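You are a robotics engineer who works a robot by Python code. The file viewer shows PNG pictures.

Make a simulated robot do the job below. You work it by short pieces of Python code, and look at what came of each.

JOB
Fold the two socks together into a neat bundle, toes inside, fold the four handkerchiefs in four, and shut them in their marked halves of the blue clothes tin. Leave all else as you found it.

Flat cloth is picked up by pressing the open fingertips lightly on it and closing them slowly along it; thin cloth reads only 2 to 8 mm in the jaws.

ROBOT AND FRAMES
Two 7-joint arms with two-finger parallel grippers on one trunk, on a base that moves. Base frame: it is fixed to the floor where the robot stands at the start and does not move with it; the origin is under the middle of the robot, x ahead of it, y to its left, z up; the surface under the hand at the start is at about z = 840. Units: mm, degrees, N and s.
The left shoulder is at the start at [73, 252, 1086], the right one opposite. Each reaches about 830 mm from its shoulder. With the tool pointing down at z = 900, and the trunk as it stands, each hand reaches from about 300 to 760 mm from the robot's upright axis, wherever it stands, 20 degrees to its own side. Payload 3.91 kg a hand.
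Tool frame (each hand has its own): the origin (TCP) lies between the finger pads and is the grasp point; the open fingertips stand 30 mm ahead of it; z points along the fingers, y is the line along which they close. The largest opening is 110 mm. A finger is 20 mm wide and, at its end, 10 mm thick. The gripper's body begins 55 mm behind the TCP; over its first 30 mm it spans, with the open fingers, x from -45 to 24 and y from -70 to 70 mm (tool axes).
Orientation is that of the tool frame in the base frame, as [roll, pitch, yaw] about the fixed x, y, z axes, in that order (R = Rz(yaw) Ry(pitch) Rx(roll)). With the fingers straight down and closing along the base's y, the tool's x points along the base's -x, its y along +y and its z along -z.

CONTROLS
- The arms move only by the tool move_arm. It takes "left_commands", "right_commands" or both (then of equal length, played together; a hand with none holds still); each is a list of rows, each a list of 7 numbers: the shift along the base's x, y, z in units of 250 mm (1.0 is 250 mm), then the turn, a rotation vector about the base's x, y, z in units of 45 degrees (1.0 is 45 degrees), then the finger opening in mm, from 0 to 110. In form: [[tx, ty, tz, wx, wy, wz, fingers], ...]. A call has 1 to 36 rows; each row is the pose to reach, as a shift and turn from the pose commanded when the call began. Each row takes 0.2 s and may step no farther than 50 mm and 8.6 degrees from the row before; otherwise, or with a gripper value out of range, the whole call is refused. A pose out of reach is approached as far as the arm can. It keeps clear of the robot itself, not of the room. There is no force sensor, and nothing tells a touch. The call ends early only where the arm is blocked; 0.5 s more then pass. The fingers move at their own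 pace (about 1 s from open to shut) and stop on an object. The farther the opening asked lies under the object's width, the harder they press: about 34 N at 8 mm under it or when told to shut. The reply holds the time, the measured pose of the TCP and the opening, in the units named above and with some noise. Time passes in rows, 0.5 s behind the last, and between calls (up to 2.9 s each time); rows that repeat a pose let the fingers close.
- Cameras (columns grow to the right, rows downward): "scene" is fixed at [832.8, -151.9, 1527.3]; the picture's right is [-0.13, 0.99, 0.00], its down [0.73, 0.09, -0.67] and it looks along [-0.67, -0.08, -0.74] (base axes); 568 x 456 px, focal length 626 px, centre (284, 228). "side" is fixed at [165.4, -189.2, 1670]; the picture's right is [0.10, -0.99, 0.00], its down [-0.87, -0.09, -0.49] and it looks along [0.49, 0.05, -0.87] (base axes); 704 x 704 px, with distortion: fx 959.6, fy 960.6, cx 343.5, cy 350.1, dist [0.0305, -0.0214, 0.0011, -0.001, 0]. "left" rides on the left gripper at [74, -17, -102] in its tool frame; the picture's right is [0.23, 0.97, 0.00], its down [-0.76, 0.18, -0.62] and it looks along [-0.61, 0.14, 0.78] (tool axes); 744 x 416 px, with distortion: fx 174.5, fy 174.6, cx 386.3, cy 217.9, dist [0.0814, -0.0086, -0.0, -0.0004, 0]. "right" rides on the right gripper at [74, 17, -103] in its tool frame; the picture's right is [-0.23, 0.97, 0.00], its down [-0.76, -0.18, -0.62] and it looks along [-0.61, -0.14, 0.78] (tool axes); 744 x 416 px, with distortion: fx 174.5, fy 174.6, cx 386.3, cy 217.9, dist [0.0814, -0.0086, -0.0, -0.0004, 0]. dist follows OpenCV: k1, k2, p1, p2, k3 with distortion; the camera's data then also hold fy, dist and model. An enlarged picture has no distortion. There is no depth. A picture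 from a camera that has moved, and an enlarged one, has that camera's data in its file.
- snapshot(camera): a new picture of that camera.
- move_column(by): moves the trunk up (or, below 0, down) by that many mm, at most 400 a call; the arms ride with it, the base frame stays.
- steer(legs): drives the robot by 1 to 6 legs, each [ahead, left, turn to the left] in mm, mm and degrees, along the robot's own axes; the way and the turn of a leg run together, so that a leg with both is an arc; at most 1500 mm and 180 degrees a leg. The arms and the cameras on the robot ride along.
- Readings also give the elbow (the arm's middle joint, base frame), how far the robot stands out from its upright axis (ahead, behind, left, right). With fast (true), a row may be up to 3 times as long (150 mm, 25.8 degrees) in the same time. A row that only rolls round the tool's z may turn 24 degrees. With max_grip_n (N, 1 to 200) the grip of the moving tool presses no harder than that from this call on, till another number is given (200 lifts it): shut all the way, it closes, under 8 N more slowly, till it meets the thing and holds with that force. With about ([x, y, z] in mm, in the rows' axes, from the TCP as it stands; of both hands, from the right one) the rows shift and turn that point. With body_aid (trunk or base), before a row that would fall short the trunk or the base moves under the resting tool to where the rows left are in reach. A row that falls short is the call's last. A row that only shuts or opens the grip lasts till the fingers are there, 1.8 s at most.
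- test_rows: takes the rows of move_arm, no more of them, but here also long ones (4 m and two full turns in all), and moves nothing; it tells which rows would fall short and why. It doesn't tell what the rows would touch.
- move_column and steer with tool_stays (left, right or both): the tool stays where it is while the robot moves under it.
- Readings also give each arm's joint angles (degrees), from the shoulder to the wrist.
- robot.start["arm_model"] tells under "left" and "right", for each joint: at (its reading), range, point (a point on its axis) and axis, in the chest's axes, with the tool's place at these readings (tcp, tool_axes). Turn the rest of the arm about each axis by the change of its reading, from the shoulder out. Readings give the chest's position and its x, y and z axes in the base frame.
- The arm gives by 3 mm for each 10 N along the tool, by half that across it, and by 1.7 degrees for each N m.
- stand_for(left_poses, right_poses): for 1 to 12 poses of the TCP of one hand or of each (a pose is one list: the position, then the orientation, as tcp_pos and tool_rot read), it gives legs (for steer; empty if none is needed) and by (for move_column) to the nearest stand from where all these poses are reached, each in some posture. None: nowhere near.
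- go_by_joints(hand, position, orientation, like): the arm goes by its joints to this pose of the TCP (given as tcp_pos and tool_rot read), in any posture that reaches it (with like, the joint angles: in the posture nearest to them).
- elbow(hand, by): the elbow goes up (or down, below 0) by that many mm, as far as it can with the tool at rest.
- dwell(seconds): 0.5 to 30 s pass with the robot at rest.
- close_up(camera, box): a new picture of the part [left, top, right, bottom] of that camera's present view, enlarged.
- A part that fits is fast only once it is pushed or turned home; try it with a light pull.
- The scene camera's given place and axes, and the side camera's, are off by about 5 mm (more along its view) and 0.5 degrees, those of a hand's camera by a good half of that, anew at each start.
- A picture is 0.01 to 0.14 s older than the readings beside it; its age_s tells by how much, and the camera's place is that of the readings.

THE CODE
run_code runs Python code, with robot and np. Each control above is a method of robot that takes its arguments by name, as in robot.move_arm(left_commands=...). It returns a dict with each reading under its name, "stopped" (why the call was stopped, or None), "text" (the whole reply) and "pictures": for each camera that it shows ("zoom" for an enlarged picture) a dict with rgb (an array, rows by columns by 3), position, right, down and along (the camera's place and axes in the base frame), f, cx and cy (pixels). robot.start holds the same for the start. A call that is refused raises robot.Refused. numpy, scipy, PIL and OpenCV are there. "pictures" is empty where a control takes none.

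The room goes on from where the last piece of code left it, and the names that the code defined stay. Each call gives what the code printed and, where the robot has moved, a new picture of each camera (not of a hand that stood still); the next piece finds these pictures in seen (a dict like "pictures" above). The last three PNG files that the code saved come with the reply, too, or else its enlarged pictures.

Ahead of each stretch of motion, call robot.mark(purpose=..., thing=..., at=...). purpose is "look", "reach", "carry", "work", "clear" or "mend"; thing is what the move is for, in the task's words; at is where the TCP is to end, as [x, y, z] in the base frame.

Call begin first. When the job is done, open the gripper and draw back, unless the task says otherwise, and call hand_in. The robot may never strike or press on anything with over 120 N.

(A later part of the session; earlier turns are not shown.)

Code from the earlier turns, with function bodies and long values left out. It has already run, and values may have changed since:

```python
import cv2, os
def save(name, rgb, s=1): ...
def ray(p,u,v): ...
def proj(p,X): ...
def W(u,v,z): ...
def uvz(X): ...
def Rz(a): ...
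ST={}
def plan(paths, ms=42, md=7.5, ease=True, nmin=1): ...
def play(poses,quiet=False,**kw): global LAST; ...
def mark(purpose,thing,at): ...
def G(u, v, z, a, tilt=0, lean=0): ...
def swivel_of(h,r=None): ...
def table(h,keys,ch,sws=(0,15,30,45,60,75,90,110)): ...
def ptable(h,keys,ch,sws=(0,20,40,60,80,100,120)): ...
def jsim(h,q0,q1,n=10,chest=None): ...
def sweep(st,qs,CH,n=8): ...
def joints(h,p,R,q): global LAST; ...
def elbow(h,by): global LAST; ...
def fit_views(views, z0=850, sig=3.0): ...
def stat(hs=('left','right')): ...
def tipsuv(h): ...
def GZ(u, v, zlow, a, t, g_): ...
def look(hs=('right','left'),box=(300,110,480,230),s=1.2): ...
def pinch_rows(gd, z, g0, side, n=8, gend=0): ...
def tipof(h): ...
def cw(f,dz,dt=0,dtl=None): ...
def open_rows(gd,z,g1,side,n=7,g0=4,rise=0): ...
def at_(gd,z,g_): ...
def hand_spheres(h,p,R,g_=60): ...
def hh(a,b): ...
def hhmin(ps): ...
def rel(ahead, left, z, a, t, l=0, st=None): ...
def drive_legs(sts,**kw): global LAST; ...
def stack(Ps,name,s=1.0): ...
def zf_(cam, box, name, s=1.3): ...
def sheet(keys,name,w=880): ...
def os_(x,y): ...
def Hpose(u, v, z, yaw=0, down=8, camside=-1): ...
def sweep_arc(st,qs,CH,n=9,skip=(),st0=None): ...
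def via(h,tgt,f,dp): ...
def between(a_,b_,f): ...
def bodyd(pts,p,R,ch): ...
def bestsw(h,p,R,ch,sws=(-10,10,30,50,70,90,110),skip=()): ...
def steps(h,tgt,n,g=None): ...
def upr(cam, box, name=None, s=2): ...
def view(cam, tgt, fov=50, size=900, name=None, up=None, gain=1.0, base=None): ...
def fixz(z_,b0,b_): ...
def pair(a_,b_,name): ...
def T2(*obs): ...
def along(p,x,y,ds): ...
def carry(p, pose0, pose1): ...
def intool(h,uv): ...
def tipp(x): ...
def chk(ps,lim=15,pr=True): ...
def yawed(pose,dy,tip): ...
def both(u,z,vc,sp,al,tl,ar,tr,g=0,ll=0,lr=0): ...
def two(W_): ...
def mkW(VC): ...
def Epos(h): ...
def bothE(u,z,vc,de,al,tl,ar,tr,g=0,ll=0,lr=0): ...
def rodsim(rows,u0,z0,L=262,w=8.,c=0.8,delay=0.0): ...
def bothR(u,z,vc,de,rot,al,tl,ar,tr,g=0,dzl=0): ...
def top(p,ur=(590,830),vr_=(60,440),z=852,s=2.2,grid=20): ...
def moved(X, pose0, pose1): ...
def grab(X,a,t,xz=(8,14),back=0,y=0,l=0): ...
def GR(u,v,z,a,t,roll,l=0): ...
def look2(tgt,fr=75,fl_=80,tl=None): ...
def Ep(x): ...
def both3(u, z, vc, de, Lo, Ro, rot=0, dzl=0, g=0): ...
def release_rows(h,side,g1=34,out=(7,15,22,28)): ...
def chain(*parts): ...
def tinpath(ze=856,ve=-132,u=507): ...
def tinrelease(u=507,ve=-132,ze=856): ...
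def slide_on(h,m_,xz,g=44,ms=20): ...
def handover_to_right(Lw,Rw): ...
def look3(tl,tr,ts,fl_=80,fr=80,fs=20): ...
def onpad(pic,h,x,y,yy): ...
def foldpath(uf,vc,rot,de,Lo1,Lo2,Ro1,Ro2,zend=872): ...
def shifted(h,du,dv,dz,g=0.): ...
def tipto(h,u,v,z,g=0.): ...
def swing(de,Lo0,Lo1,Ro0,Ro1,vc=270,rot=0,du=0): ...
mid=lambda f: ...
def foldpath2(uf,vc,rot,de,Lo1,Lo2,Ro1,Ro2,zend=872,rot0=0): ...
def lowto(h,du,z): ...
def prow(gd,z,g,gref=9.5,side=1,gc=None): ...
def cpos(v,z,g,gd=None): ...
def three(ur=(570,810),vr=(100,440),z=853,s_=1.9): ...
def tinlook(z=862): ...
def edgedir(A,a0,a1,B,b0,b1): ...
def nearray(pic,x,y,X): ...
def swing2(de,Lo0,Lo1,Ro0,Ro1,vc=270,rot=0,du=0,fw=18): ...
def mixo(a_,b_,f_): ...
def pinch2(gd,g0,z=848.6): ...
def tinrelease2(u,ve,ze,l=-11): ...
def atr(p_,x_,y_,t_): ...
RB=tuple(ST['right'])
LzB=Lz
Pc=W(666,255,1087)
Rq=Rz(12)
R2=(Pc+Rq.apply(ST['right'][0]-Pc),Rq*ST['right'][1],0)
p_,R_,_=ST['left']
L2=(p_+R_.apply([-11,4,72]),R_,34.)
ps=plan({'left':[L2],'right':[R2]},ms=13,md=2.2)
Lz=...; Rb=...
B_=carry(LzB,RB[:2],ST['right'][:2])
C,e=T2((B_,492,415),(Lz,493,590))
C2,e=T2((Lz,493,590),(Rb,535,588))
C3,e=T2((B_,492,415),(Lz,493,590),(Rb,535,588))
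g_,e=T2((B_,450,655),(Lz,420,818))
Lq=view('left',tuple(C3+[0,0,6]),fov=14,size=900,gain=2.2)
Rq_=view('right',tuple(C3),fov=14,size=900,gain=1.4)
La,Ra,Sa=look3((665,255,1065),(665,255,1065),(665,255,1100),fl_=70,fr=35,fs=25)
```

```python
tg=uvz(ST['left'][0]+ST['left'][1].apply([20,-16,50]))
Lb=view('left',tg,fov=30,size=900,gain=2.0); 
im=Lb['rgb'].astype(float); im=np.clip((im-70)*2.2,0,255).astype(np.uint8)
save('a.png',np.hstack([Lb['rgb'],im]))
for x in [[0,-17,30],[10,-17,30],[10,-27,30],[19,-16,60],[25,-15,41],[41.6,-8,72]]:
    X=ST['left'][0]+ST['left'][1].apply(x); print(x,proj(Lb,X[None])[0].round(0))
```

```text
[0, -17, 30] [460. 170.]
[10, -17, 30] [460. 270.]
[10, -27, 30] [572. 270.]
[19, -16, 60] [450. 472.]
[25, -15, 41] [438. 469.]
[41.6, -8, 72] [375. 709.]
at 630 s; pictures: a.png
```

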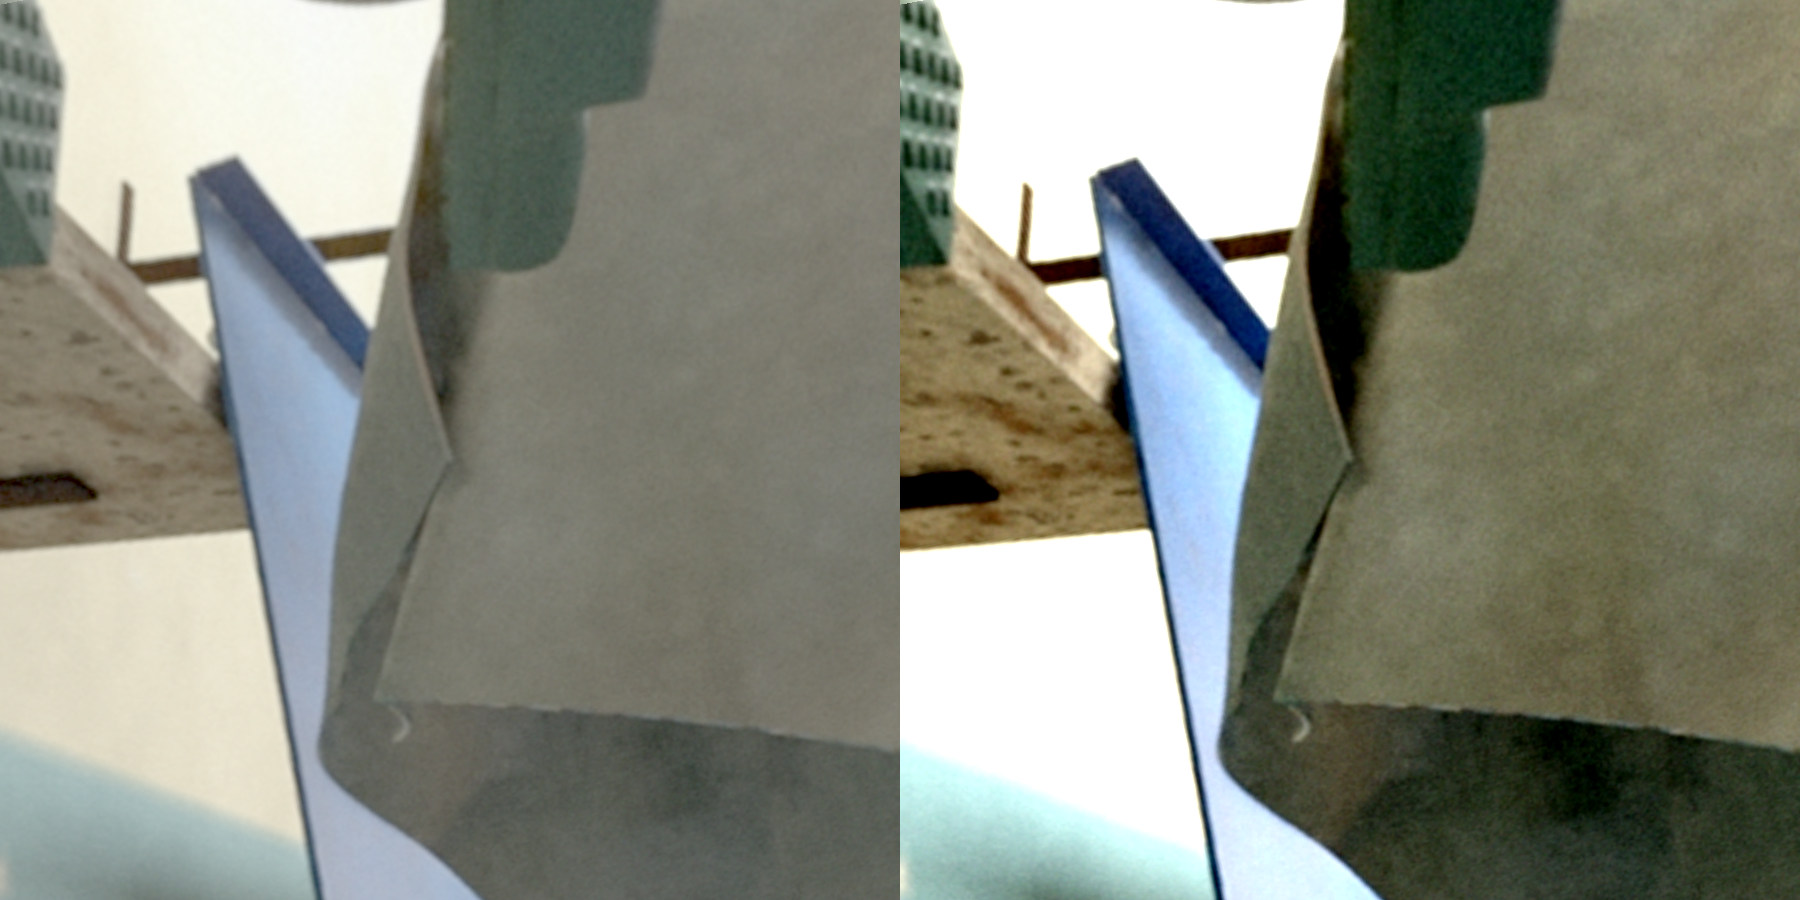

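```python
p0,Rl,g0=ST['left']; poseA=(p0.copy(),Rl)
fin=p0+Rl.apply([0,0.5,28])
ps=plan({'left':[(fin,Rl,34)]},ms=12)
print(chk(ps,10))
mark('reach','white handkerchief, second corner',fin)
if chk(ps,10,False): r=play(ps)
tg=uvz(ST['left'][0]+ST['left'][1].apply([15,-16,25]))
Lc=view('left',tg,fov=45,size=900,gain=2.0); Rc=view('right',tg,fov=30,size=900,gain=1.4)
save('a.png',np.hstack([Lc['rgb'],Rc['rgb']]))
```

```text
left clear (87, 'rpost', 'fa', 0) margin 34 err 0.0 body 165 q [ 30.  11.  -8.  96.  96. -70. -62.] elb [335. 487. 968.]
rows 4 hand-hand 151
True
t 630.9 stopped None base [239.4, 93.5, -13.9] chest [226.9, 98.1, 1261.6] travel [-513.0, 2.0] out [610.0, 280.0, 370.0, 440.0]
left uvz [ 675.4  282.9 1085.7] cmd [ 674.   282.7 1086.1] rot [1.2, 87.9, -90.8] g 33.8 elb [335. 486. 968.] q [ 30.  11.  -8.  96.  96. -70. -63.]
at 631 s; pictures: scene, left, side, a.png
```

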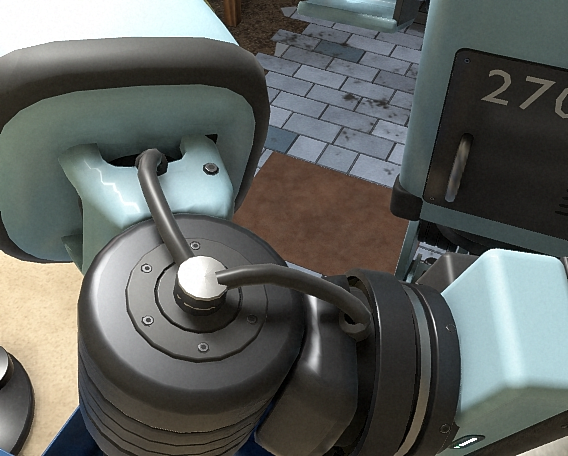

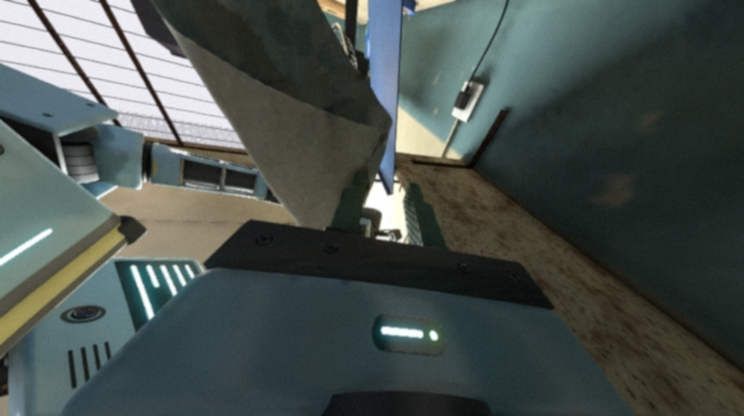

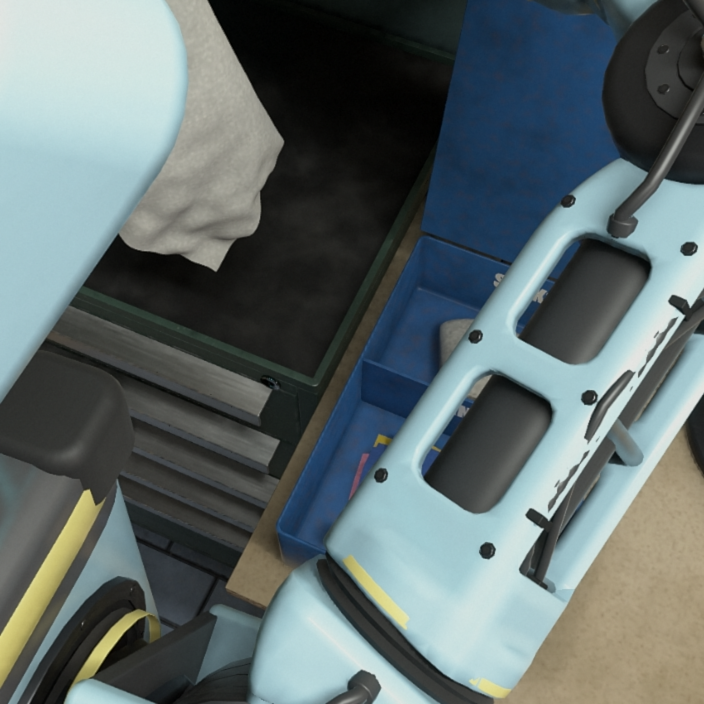

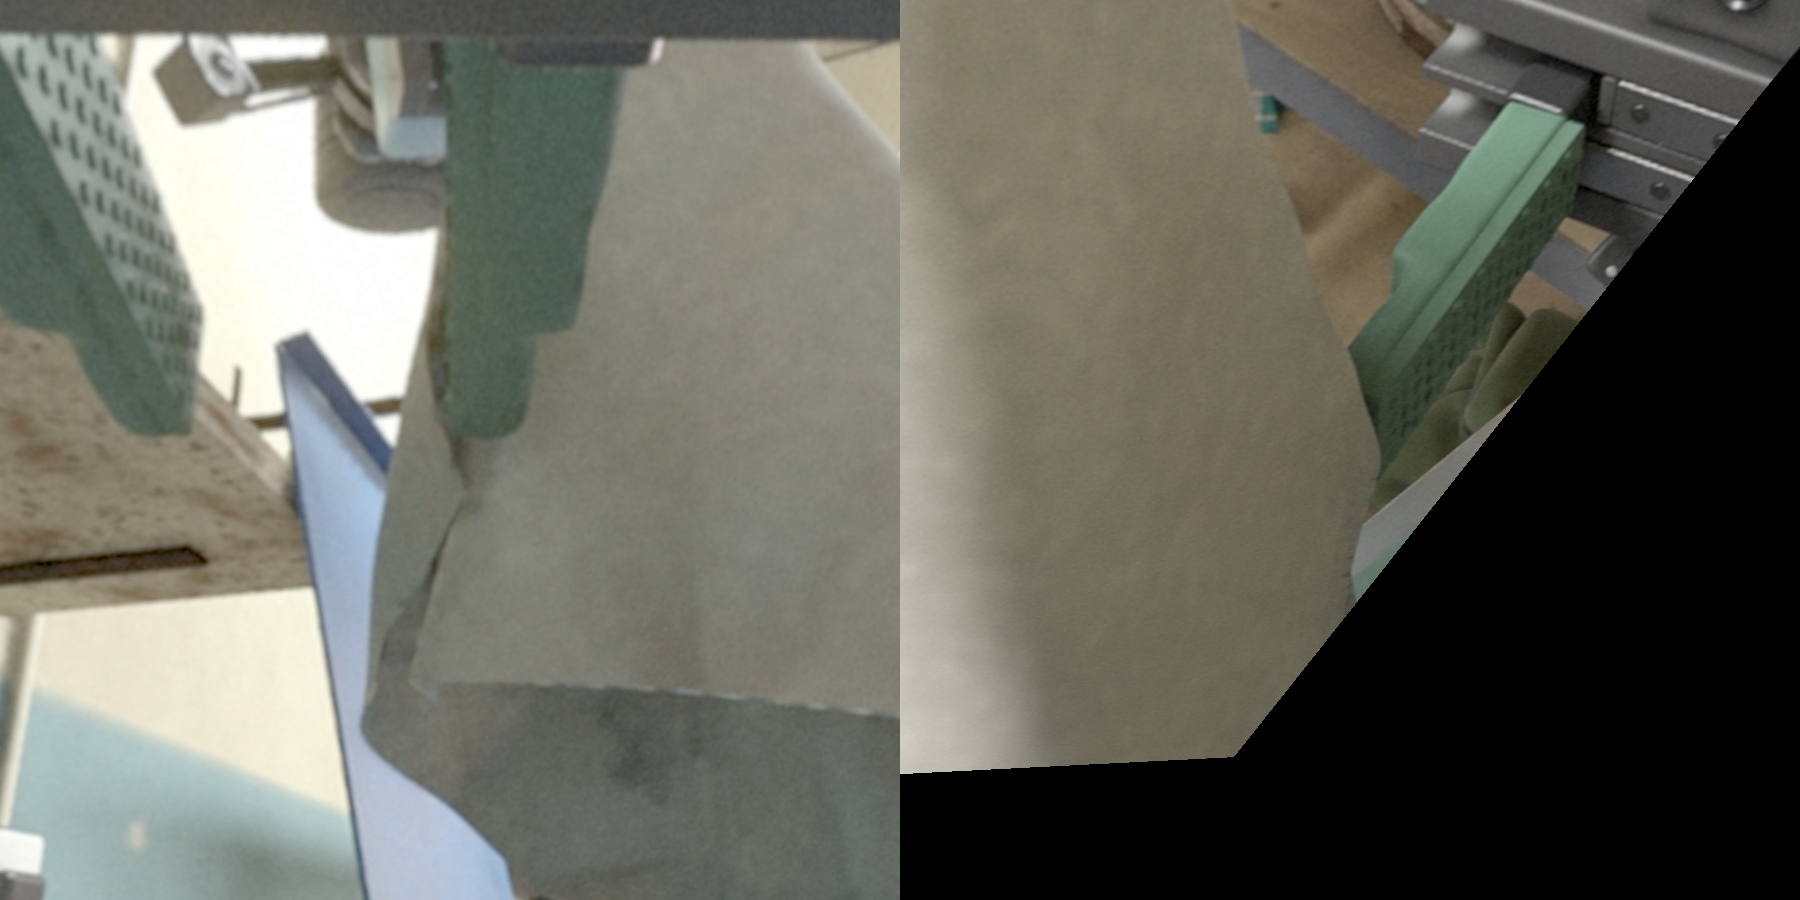

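```python
X,e=T2((Lb,452,460),(Lc,468,487)); print(X,e,intool('left',X))
X1,e=T2((Lb,378,700),(Lc,410,684)); print(X1,e,intool('left',X1))
X3,e=T2((Lb,320,745),(Lc,362,728)); print(X3,e,intool('left',X3))
tg=uvz(ST['left'][0]+ST['left'][1].apply([12,-16,30]))
Ld=view('left',tg,fov=22,size=900,gain=2.0); im=np.clip((Ld['rgb'].astype(float)-70)*2.4,0,255).astype(np.uint8)
Rd=view('right',tg,fov=14,size=900,gain=1.4)
save('a.png',np.hstack([im,Rd['rgb']]))
for x in [[-10,-17,30],[10,-17,30],[-10,-27,30],[-10,-17,20]]:
    X_=ST['left'][0]+ST['left'][1].apply(x); print(x,proj(Ld,X_[None])[0].round(0),proj(Rd,X_[None])[0].round(0))
print(proj(Rd,W(*X)[None]))
```

```text
[ 663.7  254.9 1066. ] [0.8, 0.8] [ 20.9 -17.6  23.1]
[ 683.7  217.1 1051.3] [1.0, 1.0] [37.1 -8.8 64.5]
[ 725.2  127.1 1065.3] [0.6, 0.6] [ 26.5   6.3 162.8]
[-10, -17, 30] [464. 158.] [442. 242.]
[10, -17, 30] [465. 421.] [438. 427.]
[-10, -27, 30] [610. 157.] [318. 187.]
[-10, -17, 20] [465.  75.] [514. 151.]
[[474.4 454.5]]
at 631 s; pictures: a.png
```

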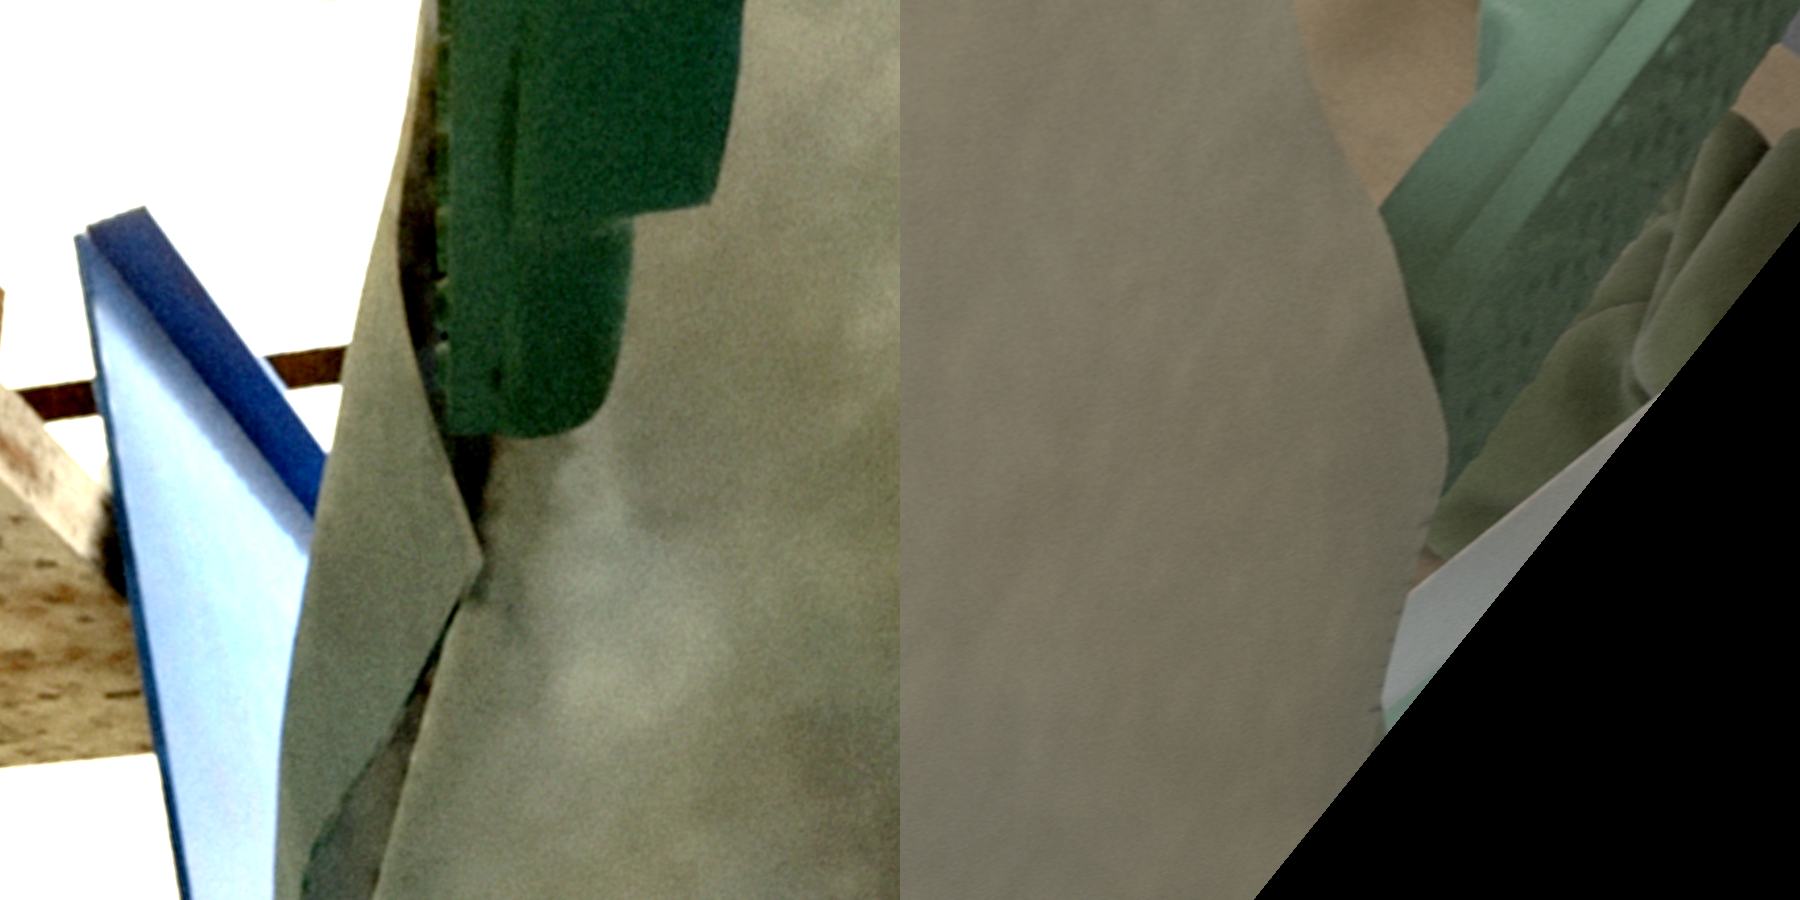

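```python
X,e=T2((Ld,485,560),(Rd,546,460)); print(X,e,intool('left',X))
p0,Rl,g0=ST['left']
w1=p0+Rl.apply([3,2,9]); fin=p0+Rl.apply([18,7,11])
ps=plan({'left':[(w1,Rl,34),(fin,Rl,32)]},ms=8)
mark('reach','white handkerchief, second corner',fin)
if chk(ps,10): r=play(ps)
tg=uvz(ST['left'][0]+ST['left'][1].apply([8,-12,18]))
Le=view('left',tg,fov=36,size=900,gain=2.0); im=np.clip((Le['rgb'].astype(float)-60)*2.0,0,255).astype(np.uint8)
Re=view('right',tg,fov=22,size=900,gain=1.4)
save('a.png',np.hstack([im,Re['rgb']]))
```

```text
[ 662.8  261.9 1060.3] [1.8, 1.8] [ 26.4 -16.5  16. ]
left clear (102, 'cab', 'fa', 4) margin 32 err 0.0 body 159 q [ 30.   9.  -9.  92.  96. -69. -66.] elb [338. 478. 968.]
rows 5 hand-hand 151
t 632.2 stopped None base [239.4, 93.5, -13.9] chest [226.8, 98.1, 1261.6] travel [-513.0, 2.0] out [610.0, 280.0, 360.0, 440.0]
left uvz [ 685.   273.6 1068.4] cmd [ 684.   273.4 1068.5] rot [2.4, 87.9, -89.6] g 32.8 elb [339. 478. 968.] q [ 31.   9.  -9.  92.  96. -69. -66.]
at 632 s; pictures: scene, left, side, a.png
```

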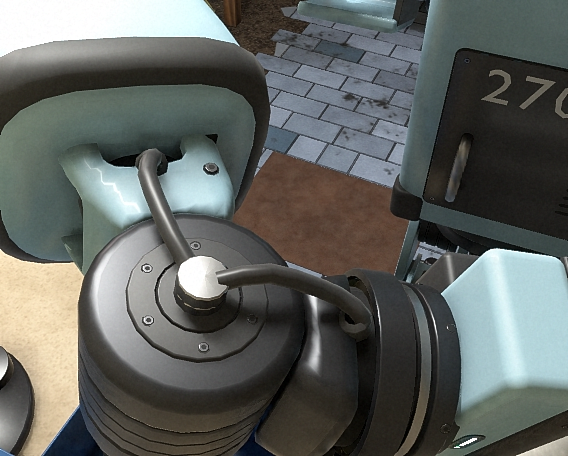

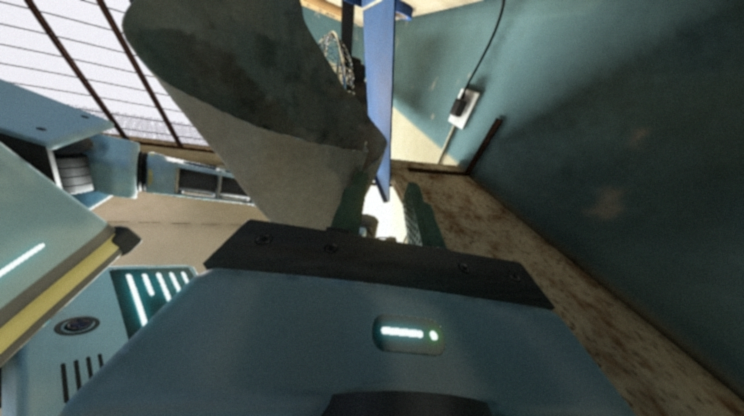

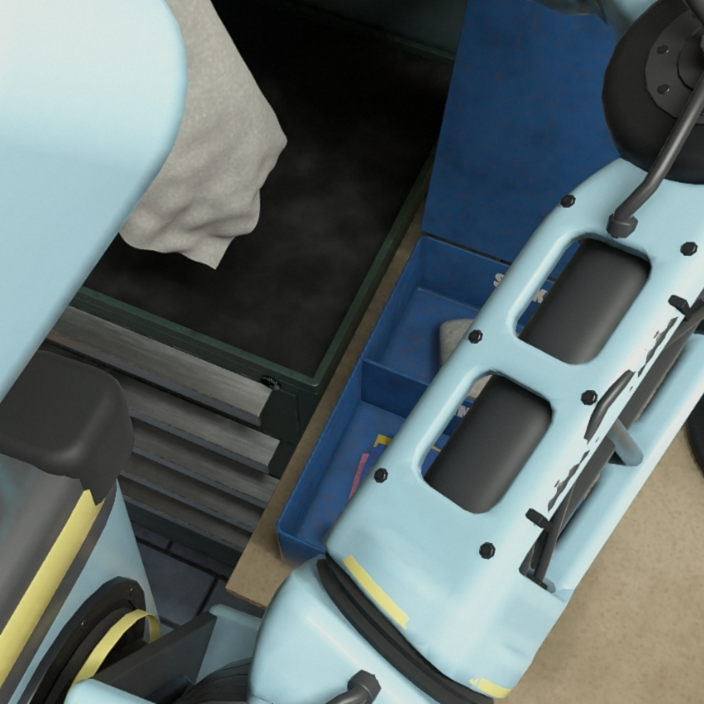

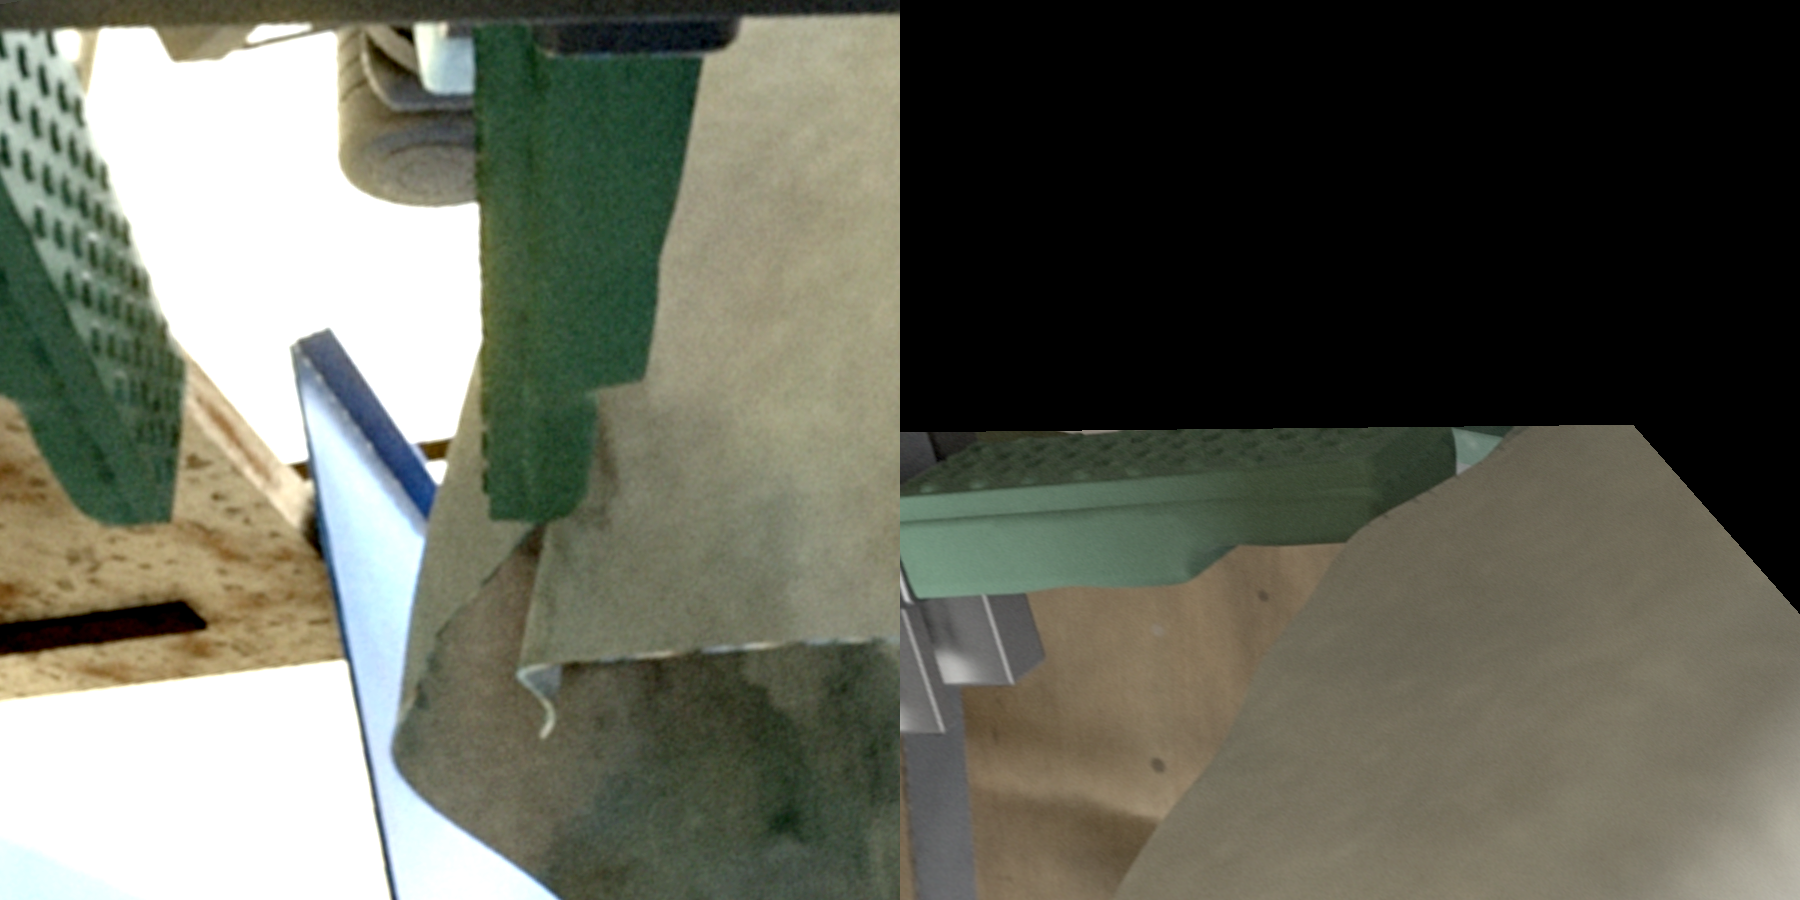

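```python
p0,Rl,_=ST['left']
print('right cam in left tool',Rl.inv().apply(Re['position']-p0).round(1))
print('left cam in left tool',Rl.inv().apply(Le['position']-p0).round(1))
tg=uvz(p0+Rl.apply([0,-18,30]))
Rf=view('right',tg,fov=14,size=900,gain=1.6); Lf=view('left',tg,fov=20,size=900,gain=2.0)
ims=[]
for P_ in (Lf,Rf):
    im=P_['rgb'].copy()
    if P_ is Lf: im=np.clip((im.astype(float)-60)*2.2,0,255).astype(np.uint8)
    for x in [[-10,-16.4,30],[10,-16.4,30],[-10,-26.4,30],[-10,-16.4,10],[10,-16.4,10],[-10,-16.4,-10]]:
        uv=proj(P_,(p0+Rl.apply(x))[None])[0]; cv2.circle(im,(int(uv[0]),int(uv[1])),4,(255,0,0),-1); 
        if P_ is Rf: print(x,uv.round(0))
    ims.append(im)
save('a.png',np.hstack(ims))
```

```text
right cam in left tool [-214.9   58.2  166.4]
left cam in left tool [  74.1  -16.7 -105.4]
[-10, -16.4, 30] [379. 482.]
[10, -16.4, 30] [505. 380.]
[-10, -26.4, 30] [415. 612.]
[-10, -16.4, 10] [147. 500.]
[10, -16.4, 10] [282. 401.]
[-10, -16.4, -10] [-67. 517.]
at 632 s; pictures: a.png
```

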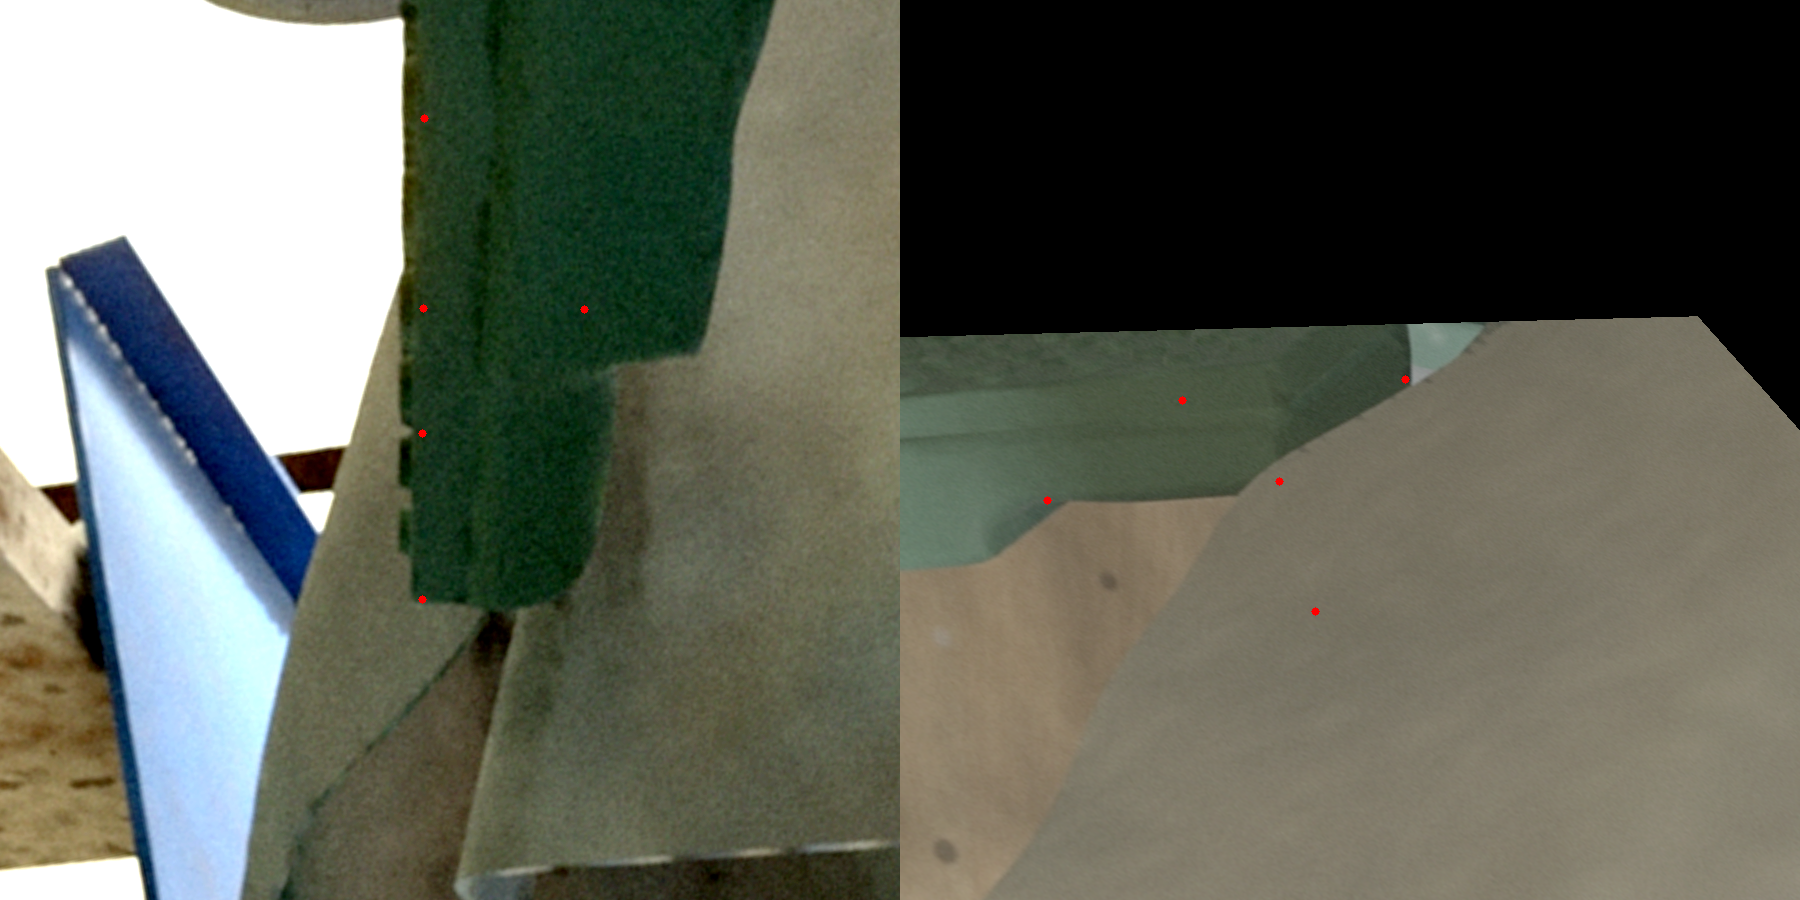

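```python
for nm,obs in [('e1c',[(Lb,378,700),(Lc,410,684),(Le,520,675)]),('e1c2',[(Lc,410,684),(Le,520,675)]),('far',[(Lb,320,745),(Lc,362,728),(Le,392,752)])]:
    X1,e=T2(*obs); print(nm,X1,e,intool('left',X1))
print('grip',intool('left',tipp(ST['right'])), intool('left',uvz(ST['right'][0])))
# rays of the corner from earlier views, in the present tool frame, projected in the present picture
im=np.clip((Le['rgb'].astype(float)-60)*2.0,0,255).astype(np.uint8)
o,d=ray(Ld,485,560)
for s in range(130,200,10):
    X_=o+d/np.linalg.norm(d)*s; uv=proj(Le,X_[None])[0]; print(s,intool('left',uvz(X_)),uv.round(0)); cv2.circle(im,(int(uv[0]),int(uv[1])),3,(255,0,0),-1)
im2=np.clip((Ld['rgb'].astype(float)-70)*2.4,0,255).astype(np.uint8)
save('a.png',np.hstack([im,im2]))
```

```text
e1c [ 681.3  221.2 1049.7] [2.1, 0.1, 2.2] [ 20.5 -17.   48.8]
e1c2 [ 680.4  220.8 1049.4] [1.1, 1.1] [ 20.8 -17.9  48.9]
far [ 704.5  186.4 1052.5] [1.1, 2.4, 3.2] [19.1 -4.2 88.7]
grip [-218.   -35.2   46.6] [-224.3  -29.7   75.4]
130 [  7.7 -25.    4. ] [585. 373.]
140 [  4.  -25.2  13.3] [580. 389.]
150 [  0.2 -25.3  22.6] [576. 403.]
160 [ -3.5 -25.4  31.8] [572. 415.]
170 [ -7.3 -25.5  41.1] [569. 426.]
180 [-11.  -25.7  50.4] [566. 436.]
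190 [-14.8 -25.8  59.6] [563. 444.]
at 632 s; pictures: a.png
```

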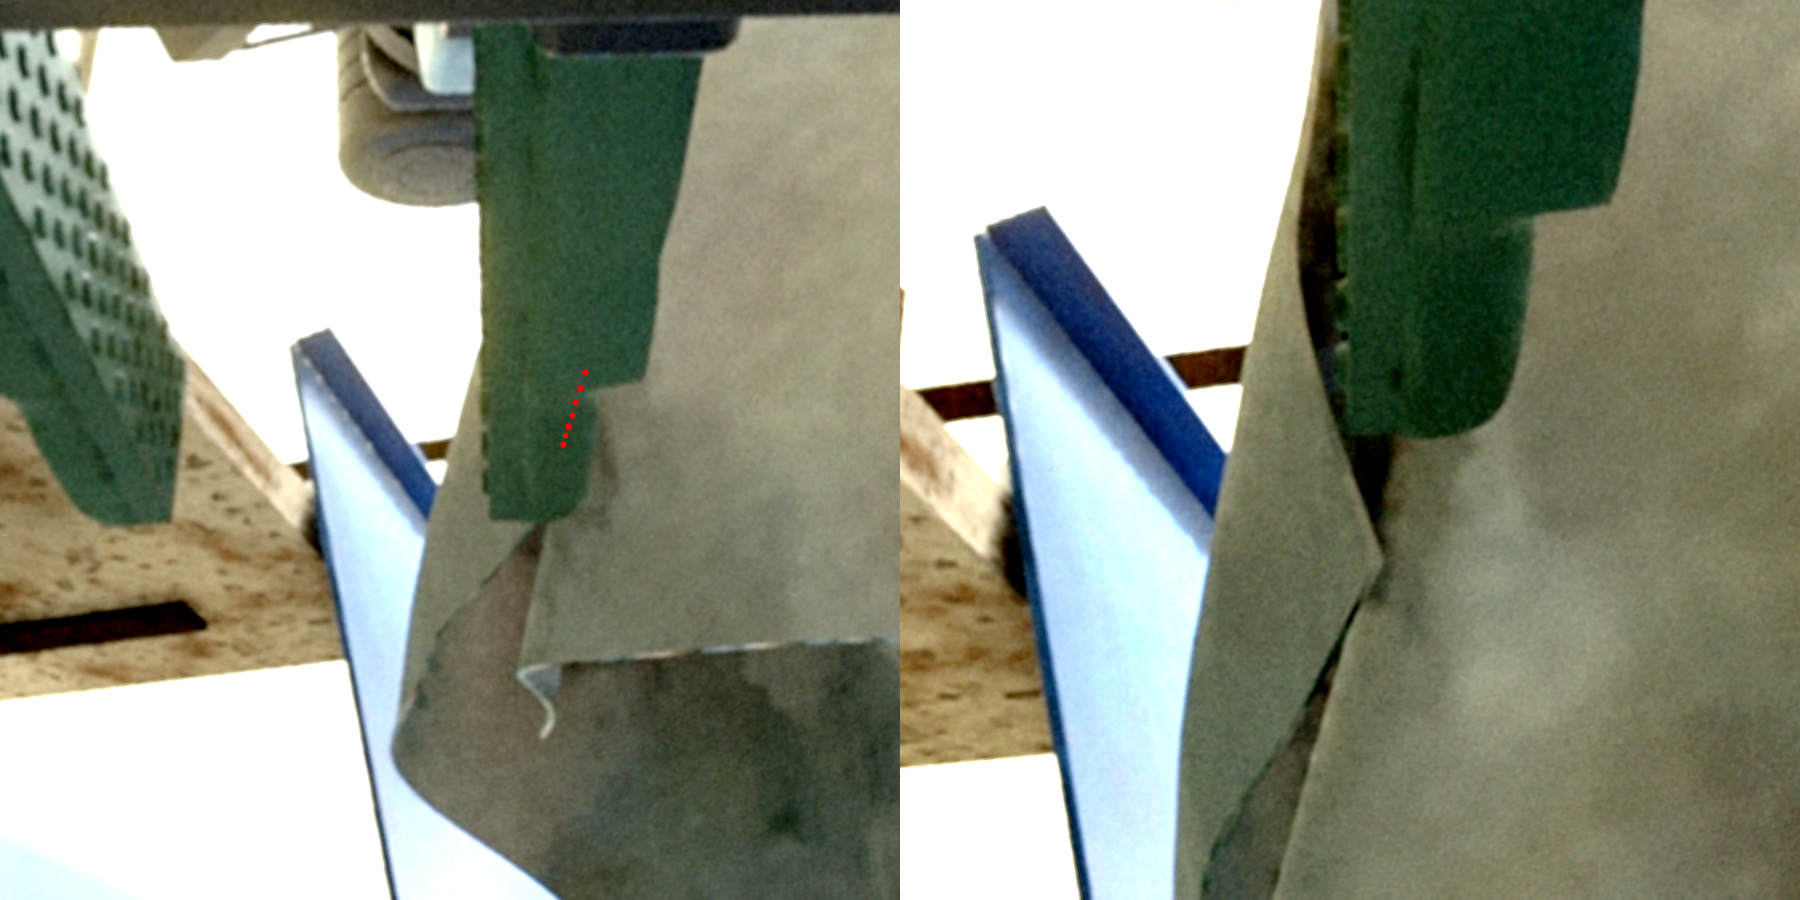

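```python
p0,Rl,g0=ST['left']; poseE=(p0.copy(),Rl)
w1=p0+Rl.apply([-24,-8,-2]); w2=p0+Rl.apply([-28,-8,10]); fin=p0+Rl.apply([-28,-6,22])
ps=plan({'left':[(w1,Rl,32),(w2,Rl,32),(fin,Rl,32)]},ms=9)
mark('mend','white handkerchief, second corner',fin)
if chk(ps,10): r=play(ps)
tg=uvz(ST['left'][0]+ST['left'][1].apply([10,-14,18]))
Lg=view('left',tg,fov=36,size=900,gain=2.0); im=np.clip((Lg['rgb'].astype(float)-60)*2.0,0,255).astype(np.uint8)
Rg=view('right',tg,fov=22,size=900,gain=1.4)
save('a.png',np.hstack([im,Rg['rgb']]))
```

```text
left clear (91, 'wshelf', 'hand', 6) margin 31 err 0.0 body 158 q [ 32.   8. -11.  95.  93. -67. -60.] elb [349. 471. 973.]
rows 7 hand-hand 133
t 634.0 stopped None base [239.4, 93.5, -13.9] chest [226.9, 98.0, 1261.6] travel [-513.0, 2.0] out [610.0, 280.0, 350.0, 440.0]
left uvz [ 684.9  251.3 1097.3] cmd [ 684.   251.6 1097.2] rot [2.6, 87.8, -89.4] g 32.8 elb [349. 470. 972.] q [ 32.   8. -11.  95.  93. -67. -61.]
at 634 s; pictures: scene, left, side, a.png
```

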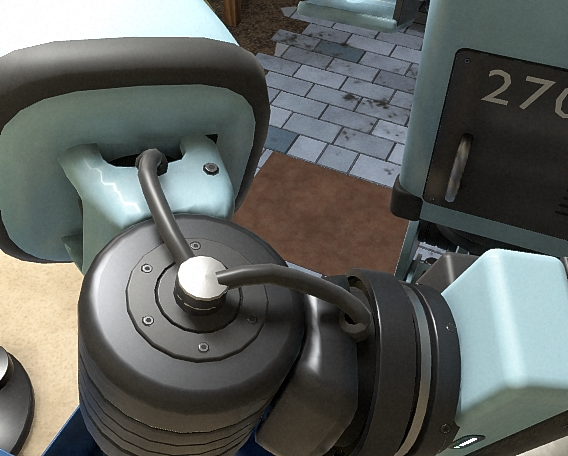

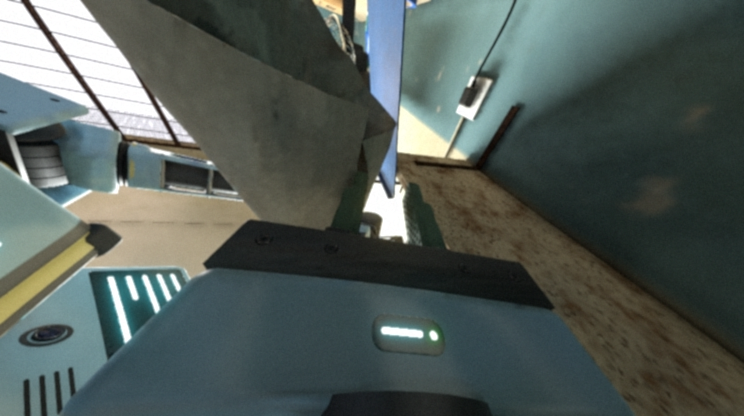

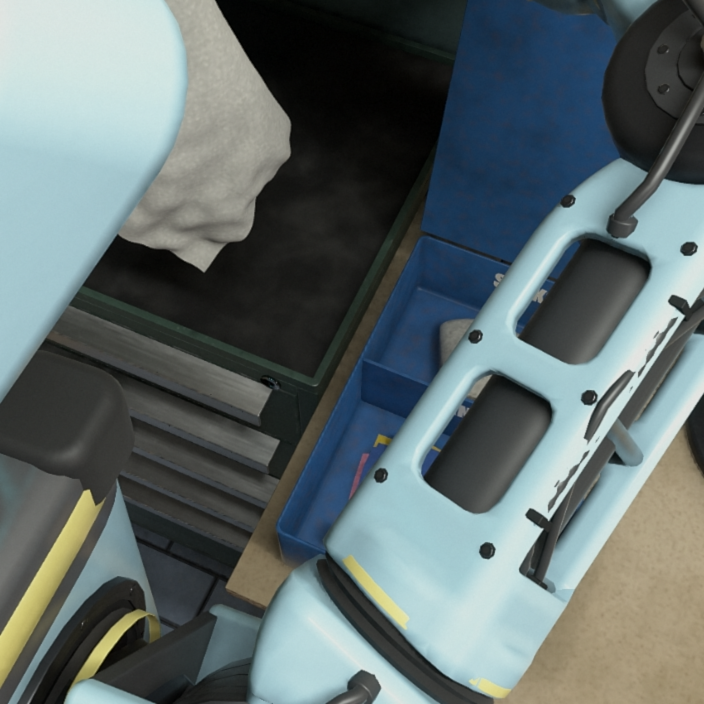

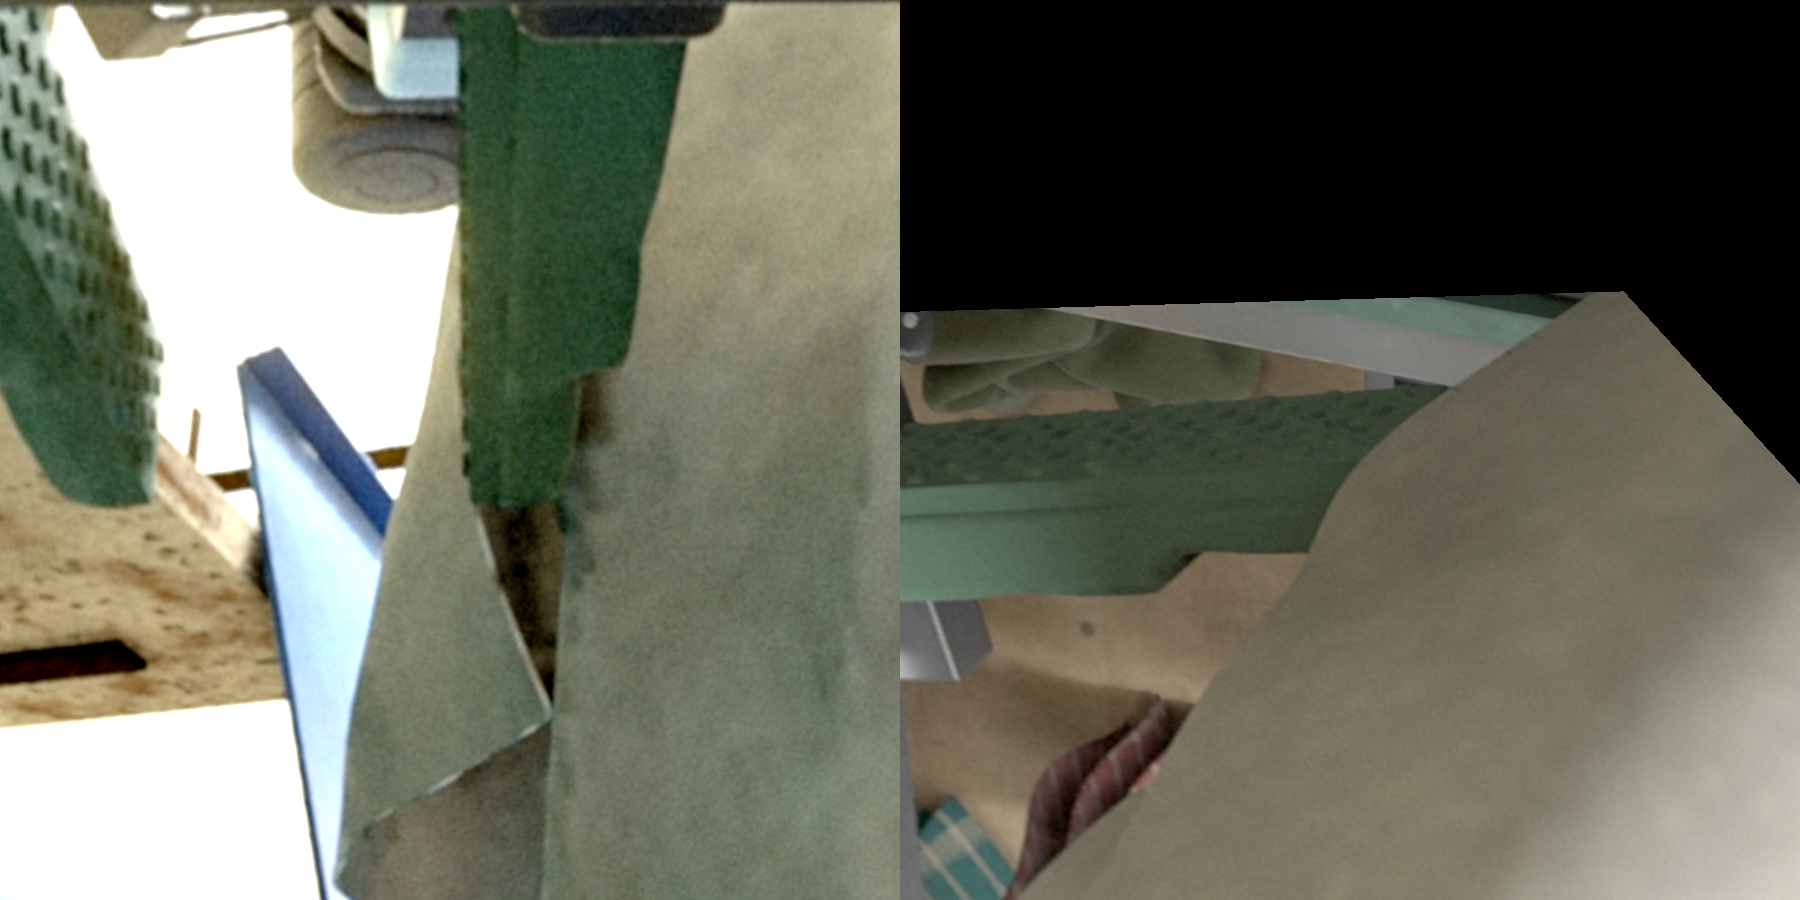

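```python
p0,Rl,_=ST['left']
tg=uvz(p0+Rl.apply([8,-18,26]))
Lh=view('left',tg,fov=20,size=900,gain=2.0); Rh=view('right',uvz(p0+Rl.apply([0,-9,22])),fov=12,size=900,gain=1.6)
ims=[]
for P_ in (Lh,Rh):
    im=P_['rgb'].copy()
    im=np.clip((im.astype(float)-60)*2.2,0,255).astype(np.uint8)
    for x in [[-10,-16.4,30],[10,-16.4,30],[-10,-26.4,30],[-10,-16.4,10],[10,-16.4,10]]:
        x=np.array(x,float)+([0,8.8,0] if P_ is Rh else 0)
        uv=proj(P_,(p0+Rl.apply(x))[None])[0]; cv2.circle(im,(int(uv[0]),int(uv[1])),4,(255,0,0),-1); 
    ims.append(im)
save('a.png',np.hstack(ims))
for yy in (-22,-24): print(onpad(Lg,'left',550,715,yy))
X,e=T2((Ld,485,560),(Lg,550,715)); print(X,e,intool('left',X))
```

```text
[ 43.9 -22.   -3.9]
[ 32.3 -24.   35.1]
[ 633.6  367.3 1012.2] [1.0, 1.0] [  80.6  -16.5 -128. ]
at 634 s; pictures: a.png
```

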